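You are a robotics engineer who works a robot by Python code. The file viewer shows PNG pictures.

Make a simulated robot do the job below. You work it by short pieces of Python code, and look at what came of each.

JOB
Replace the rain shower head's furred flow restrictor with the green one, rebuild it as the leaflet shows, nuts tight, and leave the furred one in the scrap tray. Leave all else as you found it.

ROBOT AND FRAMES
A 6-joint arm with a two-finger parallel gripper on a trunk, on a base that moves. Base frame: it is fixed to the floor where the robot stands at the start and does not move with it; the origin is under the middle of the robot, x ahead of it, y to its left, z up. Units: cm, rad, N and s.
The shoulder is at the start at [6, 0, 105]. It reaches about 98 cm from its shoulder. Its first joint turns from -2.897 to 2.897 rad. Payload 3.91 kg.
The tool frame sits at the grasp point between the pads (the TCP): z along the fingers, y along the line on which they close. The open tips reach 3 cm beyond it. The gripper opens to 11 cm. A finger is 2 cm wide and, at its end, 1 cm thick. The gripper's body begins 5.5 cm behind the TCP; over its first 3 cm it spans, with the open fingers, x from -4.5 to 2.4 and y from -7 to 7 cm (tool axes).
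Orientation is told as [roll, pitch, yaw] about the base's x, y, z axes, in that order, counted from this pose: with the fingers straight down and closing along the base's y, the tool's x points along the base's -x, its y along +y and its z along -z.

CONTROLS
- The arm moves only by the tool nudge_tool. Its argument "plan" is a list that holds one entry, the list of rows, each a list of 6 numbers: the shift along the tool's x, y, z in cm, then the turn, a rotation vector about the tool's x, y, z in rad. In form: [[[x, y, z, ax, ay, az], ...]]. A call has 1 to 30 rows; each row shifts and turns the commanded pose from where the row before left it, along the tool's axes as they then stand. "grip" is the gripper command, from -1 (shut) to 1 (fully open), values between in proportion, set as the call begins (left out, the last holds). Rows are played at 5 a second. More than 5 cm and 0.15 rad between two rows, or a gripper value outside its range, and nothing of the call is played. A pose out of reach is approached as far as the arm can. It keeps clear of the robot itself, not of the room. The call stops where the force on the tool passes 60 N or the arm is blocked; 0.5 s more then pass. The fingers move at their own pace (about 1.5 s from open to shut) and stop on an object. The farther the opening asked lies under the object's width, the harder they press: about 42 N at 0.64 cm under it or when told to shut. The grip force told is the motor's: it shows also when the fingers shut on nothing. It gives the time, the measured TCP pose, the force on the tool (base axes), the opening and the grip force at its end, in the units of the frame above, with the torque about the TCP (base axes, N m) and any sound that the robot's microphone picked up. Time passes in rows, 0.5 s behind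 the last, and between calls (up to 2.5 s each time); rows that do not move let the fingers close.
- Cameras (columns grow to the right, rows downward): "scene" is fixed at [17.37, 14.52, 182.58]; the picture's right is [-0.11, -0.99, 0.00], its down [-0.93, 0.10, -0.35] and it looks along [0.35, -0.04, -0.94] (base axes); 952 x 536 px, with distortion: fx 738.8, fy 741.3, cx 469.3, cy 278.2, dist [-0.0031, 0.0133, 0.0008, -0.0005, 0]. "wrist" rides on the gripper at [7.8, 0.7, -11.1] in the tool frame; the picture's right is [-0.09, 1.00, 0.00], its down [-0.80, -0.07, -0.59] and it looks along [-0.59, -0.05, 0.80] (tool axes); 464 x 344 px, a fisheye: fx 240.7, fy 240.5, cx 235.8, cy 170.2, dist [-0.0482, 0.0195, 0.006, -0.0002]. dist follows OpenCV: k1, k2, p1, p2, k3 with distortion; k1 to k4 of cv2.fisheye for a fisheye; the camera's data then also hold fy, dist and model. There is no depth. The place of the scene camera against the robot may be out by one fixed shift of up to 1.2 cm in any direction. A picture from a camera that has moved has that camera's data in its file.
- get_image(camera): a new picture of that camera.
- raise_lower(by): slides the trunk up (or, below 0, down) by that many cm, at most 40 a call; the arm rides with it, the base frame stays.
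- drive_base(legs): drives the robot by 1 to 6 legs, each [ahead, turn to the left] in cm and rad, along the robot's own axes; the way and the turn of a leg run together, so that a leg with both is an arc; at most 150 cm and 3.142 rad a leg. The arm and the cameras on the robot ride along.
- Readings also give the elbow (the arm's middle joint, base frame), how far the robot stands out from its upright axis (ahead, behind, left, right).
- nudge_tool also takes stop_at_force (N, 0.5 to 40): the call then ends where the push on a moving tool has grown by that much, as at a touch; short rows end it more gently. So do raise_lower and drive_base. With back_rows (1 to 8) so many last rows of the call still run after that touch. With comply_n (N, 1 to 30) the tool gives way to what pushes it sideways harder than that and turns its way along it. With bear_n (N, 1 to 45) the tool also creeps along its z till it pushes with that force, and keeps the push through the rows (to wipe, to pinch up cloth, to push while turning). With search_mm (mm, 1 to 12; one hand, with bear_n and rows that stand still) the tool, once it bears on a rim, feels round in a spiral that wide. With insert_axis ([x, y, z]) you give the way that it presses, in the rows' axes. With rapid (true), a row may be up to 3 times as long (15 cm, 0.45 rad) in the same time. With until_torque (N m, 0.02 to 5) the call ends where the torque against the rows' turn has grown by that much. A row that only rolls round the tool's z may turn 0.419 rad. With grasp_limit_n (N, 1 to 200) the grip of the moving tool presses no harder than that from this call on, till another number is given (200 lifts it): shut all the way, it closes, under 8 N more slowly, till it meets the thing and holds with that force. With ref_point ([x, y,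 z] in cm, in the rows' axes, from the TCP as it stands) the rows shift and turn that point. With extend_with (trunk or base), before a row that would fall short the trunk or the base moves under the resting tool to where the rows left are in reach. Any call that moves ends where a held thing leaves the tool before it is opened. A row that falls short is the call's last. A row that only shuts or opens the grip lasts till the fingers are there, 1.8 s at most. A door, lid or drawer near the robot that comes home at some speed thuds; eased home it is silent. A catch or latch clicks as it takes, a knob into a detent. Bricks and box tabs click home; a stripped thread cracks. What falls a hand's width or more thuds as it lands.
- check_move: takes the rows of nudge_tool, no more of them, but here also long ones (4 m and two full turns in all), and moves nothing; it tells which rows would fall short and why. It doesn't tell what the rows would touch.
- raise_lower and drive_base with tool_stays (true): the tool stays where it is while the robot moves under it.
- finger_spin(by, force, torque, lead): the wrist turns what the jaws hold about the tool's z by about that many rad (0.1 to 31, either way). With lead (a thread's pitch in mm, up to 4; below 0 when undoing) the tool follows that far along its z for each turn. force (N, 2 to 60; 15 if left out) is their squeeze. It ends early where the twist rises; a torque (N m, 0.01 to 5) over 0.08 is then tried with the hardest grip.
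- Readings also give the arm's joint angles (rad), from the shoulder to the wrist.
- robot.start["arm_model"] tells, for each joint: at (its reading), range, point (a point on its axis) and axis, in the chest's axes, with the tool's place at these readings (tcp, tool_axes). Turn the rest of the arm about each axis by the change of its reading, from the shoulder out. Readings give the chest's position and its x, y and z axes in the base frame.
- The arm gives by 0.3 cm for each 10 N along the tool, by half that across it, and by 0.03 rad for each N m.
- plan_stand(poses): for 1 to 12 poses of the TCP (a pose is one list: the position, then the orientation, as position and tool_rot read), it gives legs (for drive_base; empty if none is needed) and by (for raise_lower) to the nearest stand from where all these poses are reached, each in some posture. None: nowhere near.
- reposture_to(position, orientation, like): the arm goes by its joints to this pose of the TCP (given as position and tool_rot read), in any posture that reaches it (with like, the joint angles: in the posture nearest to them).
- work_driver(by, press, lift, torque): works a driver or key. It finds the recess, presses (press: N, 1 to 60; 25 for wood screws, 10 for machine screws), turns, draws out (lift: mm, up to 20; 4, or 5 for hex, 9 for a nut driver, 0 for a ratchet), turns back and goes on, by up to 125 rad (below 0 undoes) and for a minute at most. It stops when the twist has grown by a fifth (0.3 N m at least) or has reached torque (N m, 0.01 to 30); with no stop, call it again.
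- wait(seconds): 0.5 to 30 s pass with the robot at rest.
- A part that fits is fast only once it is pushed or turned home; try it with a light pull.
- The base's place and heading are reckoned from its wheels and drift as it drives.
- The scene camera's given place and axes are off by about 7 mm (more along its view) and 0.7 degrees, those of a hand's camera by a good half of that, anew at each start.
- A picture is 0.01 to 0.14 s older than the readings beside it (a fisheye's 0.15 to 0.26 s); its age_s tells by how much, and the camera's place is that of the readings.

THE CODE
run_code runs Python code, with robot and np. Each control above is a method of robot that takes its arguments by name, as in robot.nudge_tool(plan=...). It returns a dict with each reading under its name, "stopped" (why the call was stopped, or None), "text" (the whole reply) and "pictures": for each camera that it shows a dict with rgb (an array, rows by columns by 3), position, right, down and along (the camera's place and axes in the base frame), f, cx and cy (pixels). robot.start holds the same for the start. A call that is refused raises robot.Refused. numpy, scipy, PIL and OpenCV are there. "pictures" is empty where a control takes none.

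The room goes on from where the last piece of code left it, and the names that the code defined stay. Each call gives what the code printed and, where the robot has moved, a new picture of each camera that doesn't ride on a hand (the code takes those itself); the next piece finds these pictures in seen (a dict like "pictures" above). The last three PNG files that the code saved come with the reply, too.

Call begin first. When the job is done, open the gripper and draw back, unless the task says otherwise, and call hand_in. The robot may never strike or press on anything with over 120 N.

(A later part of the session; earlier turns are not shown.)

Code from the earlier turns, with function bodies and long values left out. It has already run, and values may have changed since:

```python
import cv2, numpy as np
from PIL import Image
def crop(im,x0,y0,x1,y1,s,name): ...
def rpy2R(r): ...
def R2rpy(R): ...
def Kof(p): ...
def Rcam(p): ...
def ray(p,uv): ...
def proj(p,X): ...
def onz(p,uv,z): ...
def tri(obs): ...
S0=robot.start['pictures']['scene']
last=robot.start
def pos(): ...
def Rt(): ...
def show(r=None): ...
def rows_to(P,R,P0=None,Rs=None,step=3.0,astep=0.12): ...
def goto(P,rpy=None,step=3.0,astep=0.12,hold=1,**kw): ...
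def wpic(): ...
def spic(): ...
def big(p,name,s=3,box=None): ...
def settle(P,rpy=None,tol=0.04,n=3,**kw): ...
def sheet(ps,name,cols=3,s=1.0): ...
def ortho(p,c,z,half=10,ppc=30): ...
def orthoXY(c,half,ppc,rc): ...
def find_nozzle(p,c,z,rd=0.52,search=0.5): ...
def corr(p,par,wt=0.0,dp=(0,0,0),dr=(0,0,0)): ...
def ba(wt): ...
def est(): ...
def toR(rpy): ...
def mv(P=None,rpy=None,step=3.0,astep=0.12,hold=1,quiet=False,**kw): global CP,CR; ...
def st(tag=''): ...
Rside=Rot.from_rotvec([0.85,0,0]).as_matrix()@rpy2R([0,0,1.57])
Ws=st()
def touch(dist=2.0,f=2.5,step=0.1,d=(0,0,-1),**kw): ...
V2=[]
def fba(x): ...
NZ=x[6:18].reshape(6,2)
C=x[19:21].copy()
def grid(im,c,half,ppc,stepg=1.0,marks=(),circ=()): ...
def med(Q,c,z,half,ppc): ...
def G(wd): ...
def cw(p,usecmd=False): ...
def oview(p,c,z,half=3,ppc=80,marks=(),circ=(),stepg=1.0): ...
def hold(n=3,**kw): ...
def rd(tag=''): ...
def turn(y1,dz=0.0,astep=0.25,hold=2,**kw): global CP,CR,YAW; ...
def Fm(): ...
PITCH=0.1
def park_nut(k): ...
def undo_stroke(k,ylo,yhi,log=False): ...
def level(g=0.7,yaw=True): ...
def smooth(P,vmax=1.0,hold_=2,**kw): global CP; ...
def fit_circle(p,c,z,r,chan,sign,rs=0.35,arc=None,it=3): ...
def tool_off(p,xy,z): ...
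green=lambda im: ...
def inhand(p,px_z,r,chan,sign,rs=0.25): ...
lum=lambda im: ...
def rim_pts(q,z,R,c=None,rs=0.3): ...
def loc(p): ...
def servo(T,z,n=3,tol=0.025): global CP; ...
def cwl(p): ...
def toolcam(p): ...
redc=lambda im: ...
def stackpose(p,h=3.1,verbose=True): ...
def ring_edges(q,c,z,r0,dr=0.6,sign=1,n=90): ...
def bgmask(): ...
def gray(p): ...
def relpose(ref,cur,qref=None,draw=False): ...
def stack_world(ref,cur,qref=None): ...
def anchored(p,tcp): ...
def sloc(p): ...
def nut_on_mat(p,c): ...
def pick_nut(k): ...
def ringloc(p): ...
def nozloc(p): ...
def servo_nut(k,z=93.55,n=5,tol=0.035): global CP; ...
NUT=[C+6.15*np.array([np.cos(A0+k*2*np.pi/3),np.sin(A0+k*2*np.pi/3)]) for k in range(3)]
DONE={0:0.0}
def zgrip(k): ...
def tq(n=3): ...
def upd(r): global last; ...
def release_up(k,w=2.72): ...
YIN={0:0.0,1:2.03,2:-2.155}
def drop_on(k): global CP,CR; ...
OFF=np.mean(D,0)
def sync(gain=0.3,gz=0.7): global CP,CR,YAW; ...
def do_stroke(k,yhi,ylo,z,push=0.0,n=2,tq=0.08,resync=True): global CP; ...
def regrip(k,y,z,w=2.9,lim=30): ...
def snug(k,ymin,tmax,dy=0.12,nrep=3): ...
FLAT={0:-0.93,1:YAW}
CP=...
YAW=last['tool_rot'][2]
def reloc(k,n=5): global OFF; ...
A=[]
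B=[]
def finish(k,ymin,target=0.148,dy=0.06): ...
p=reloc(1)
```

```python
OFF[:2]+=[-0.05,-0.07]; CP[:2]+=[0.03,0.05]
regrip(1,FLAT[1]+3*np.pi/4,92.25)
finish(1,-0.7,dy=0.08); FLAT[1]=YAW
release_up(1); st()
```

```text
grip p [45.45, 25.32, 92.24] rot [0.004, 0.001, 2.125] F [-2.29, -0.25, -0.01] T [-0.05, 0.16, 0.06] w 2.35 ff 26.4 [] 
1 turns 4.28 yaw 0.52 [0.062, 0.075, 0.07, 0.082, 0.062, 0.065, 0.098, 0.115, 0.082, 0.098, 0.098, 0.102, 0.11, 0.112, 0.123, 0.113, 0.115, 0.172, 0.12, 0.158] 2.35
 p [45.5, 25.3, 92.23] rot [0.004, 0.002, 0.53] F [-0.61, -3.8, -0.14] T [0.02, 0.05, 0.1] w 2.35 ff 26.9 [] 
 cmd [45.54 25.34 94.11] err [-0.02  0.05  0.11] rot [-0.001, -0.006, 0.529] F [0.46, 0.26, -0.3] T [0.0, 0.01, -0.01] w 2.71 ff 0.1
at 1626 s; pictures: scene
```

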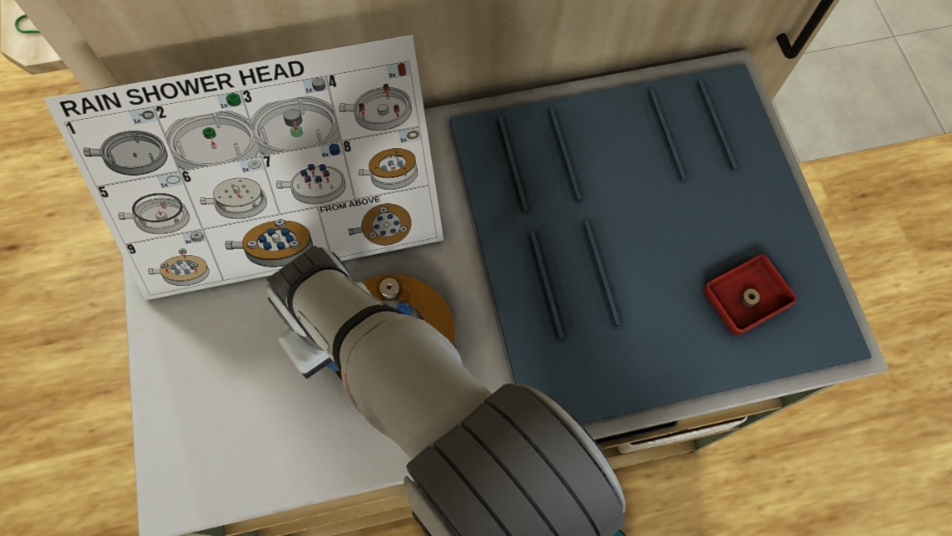

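```python
OFF[:]=0
mv([CP[0],CP[1],96.5],hold=0); turn(0,hold=1); hold(4,grip=-0.9)
for nm,xy,z in (('nut1',NUT[1],94.2),('nut0',NUT[0],94.2),('nut2',NUT[2],94.2),('ring',[41.6,20.2],92.8),('knob',C,94.7)):
    mv([*xy,96],hold=1); mv([*xy,z],hold=2); print(nm,end=' '); touch(1.6); mv([*xy,96],hold=0)
mv([*C,97],hold=4,grip=1); hold(4); pf=st()
for j,c in enumerate(NZ):
    sc,xy,a=find_nozzle(cw(pf),c,90.066,search=0.4); print(j,round(float(sc),2),(xy-c).round(2),round(a))
mv([48,5,99],[0,0,1.57],hold=0); mv([48,5,97],Rside,hold=1); mv([48.3,6,93],Rside,hold=3); Ws2=st()
sheet([q['rgb'][0:200,100:380] for q in (V2[-1],pf)],'a.png',2,2.7)
sheet([np.rot90(q['rgb'][65:175,150:330],2) for q in (Ws,Ws2)],'b.png',1,6)
```

```text
nut1 touch True [45.51 25.31 93.35] F [-0.4, 0.1, 1.0] T [0.01, 0.02, 0.03] w 0.67
nut0 touch True [54.26 19.5  93.39] F [0.3, -0.1, 0.8] T [-0.03, 0.03, -0.03] w 0.65
nut2 touch True [44.89 14.68 93.38] F [0.3, -0.3, -0.4] T [-0.01, -0.01, -0.01] w 0.67
ring touch True [41.57 20.23 91.93] F [-1.1, 0.3, 0.4] T [0.02, 0.01, 0.0] w 0.67
knob touch True [48.22 19.84 93.8 ] F [0.1, -0.1, 1.8] T [-0.07, -0.02, 0.0] w 0.67
 cmd [48.27 19.83 97.  ] err [-0.08  0.   -0.09] rot [-0.001, -0.006, 0.003] F [0.02, 0.11, 0.12] T [-0.01, 0.01, -0.01] w 11.02 ff 0.0 
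0 0.43 [-0.01  0.03] 28
1 0.52 [-0.01  0.03] 28
2 0.67 [0.01 0.01] 28
3 0.65 [0.03 0.01] 28
4 0.46 [0.01 0.05] 28
5 0.4 [0.01 0.05] 28
 cmd [48.3  6.  93. ] err [-0.   -0.05 -0.17] rot [-0.007, -0.85, 1.581] F [-0.1, -0.24, -0.4] T [0.02, 0.01, -0.01] w 11.02 ff 0.0
at 1664 s; pictures: scene, a.png, b.png
```

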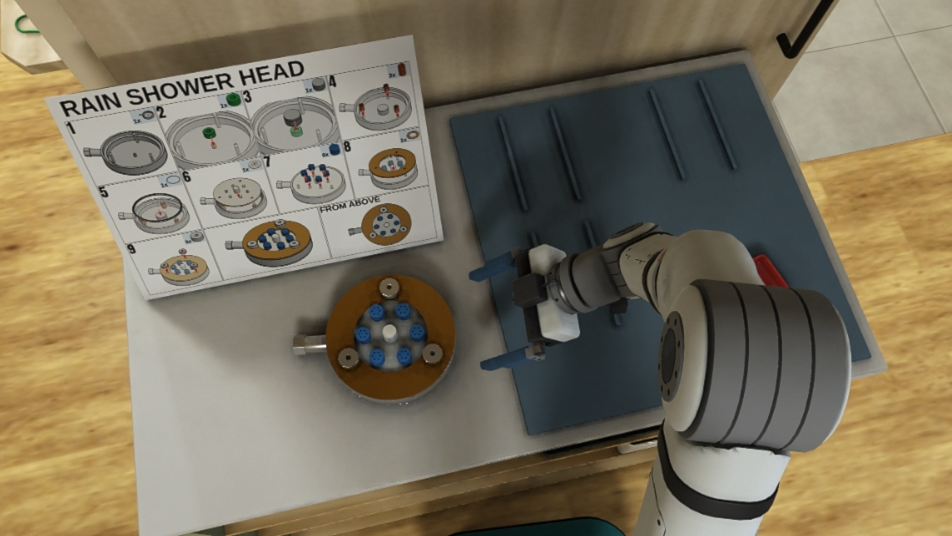

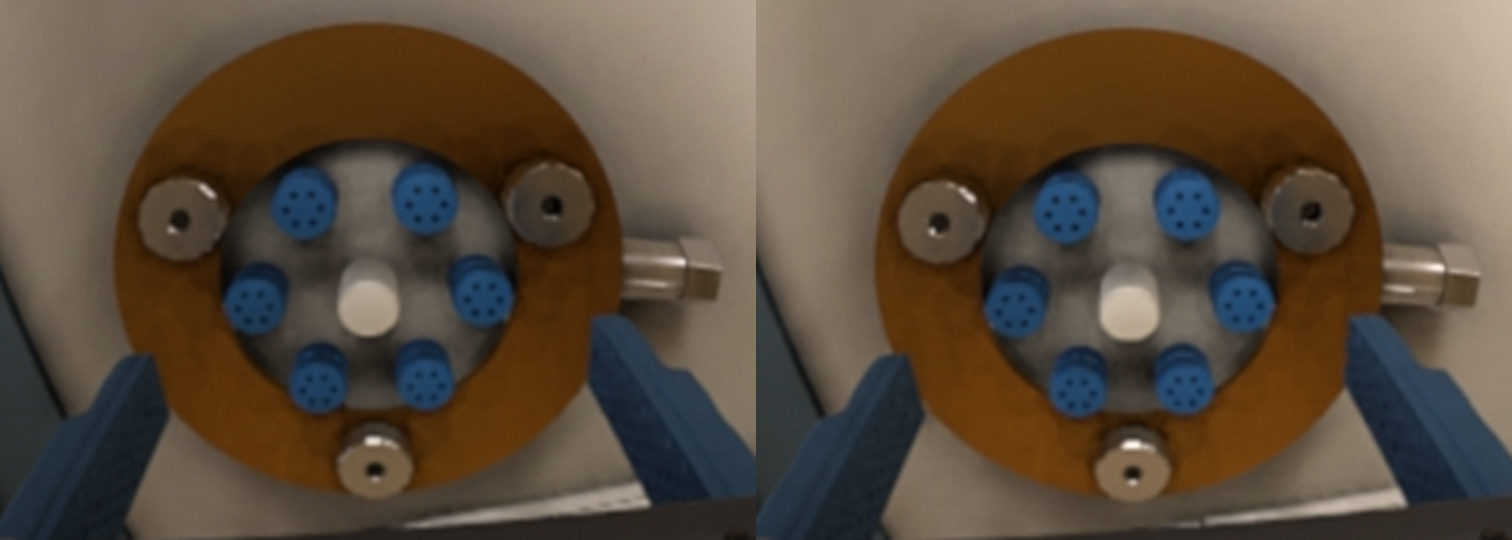

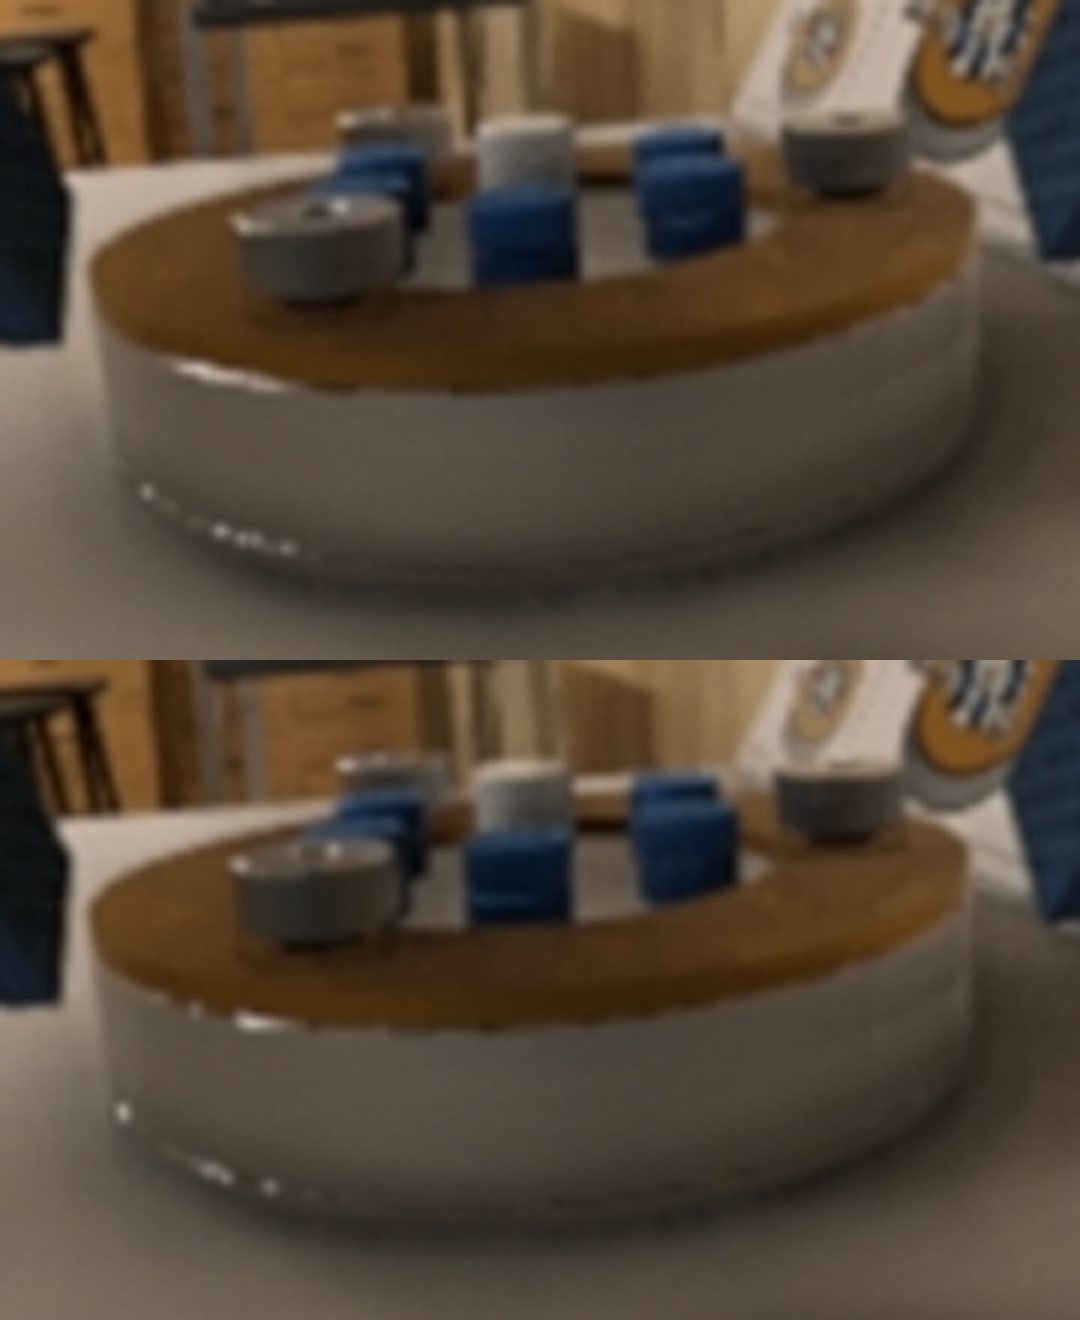

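```python
mv([48,3,103],Rside,hold=0); mv([44,-8,110],[0,0,0],hold=0); mv([33,-34.5,110],[0,0,0],hold=3,grip=1); rd()
S2=spic()
sheet([q['rgb'][180:440,270:830] for q in (S0,S2)],'a.png',1,2.4)
```

```text
p [33.17, -34.65, 109.85] rot [0.003, -0.005, 0.005] F [-0.44, -0.43, 0.01] T [0.0, -0.02, -0.02] w 11.02 ff 0.1 []
at 1672 s; pictures: scene, a.png
```

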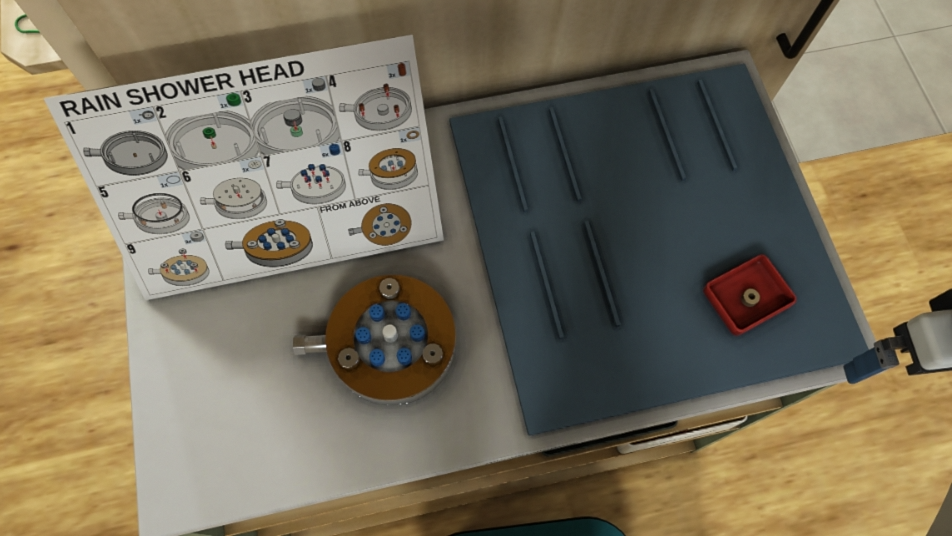

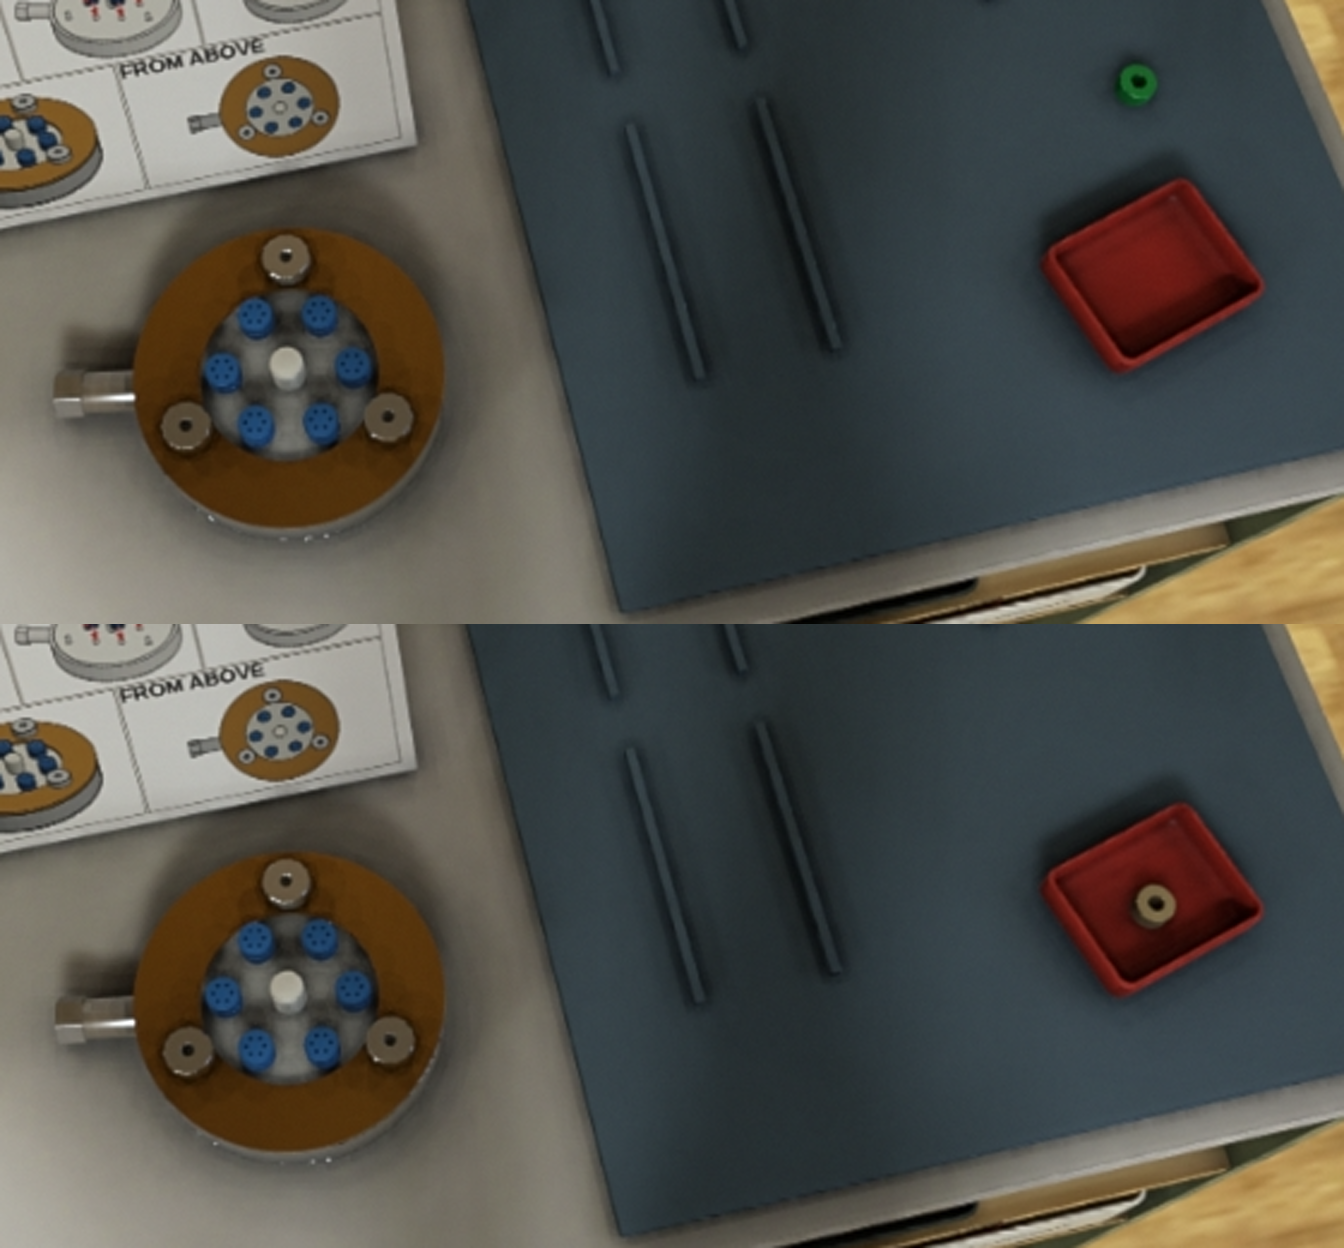

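Request:
hand_in()

```text
Handed in.
```

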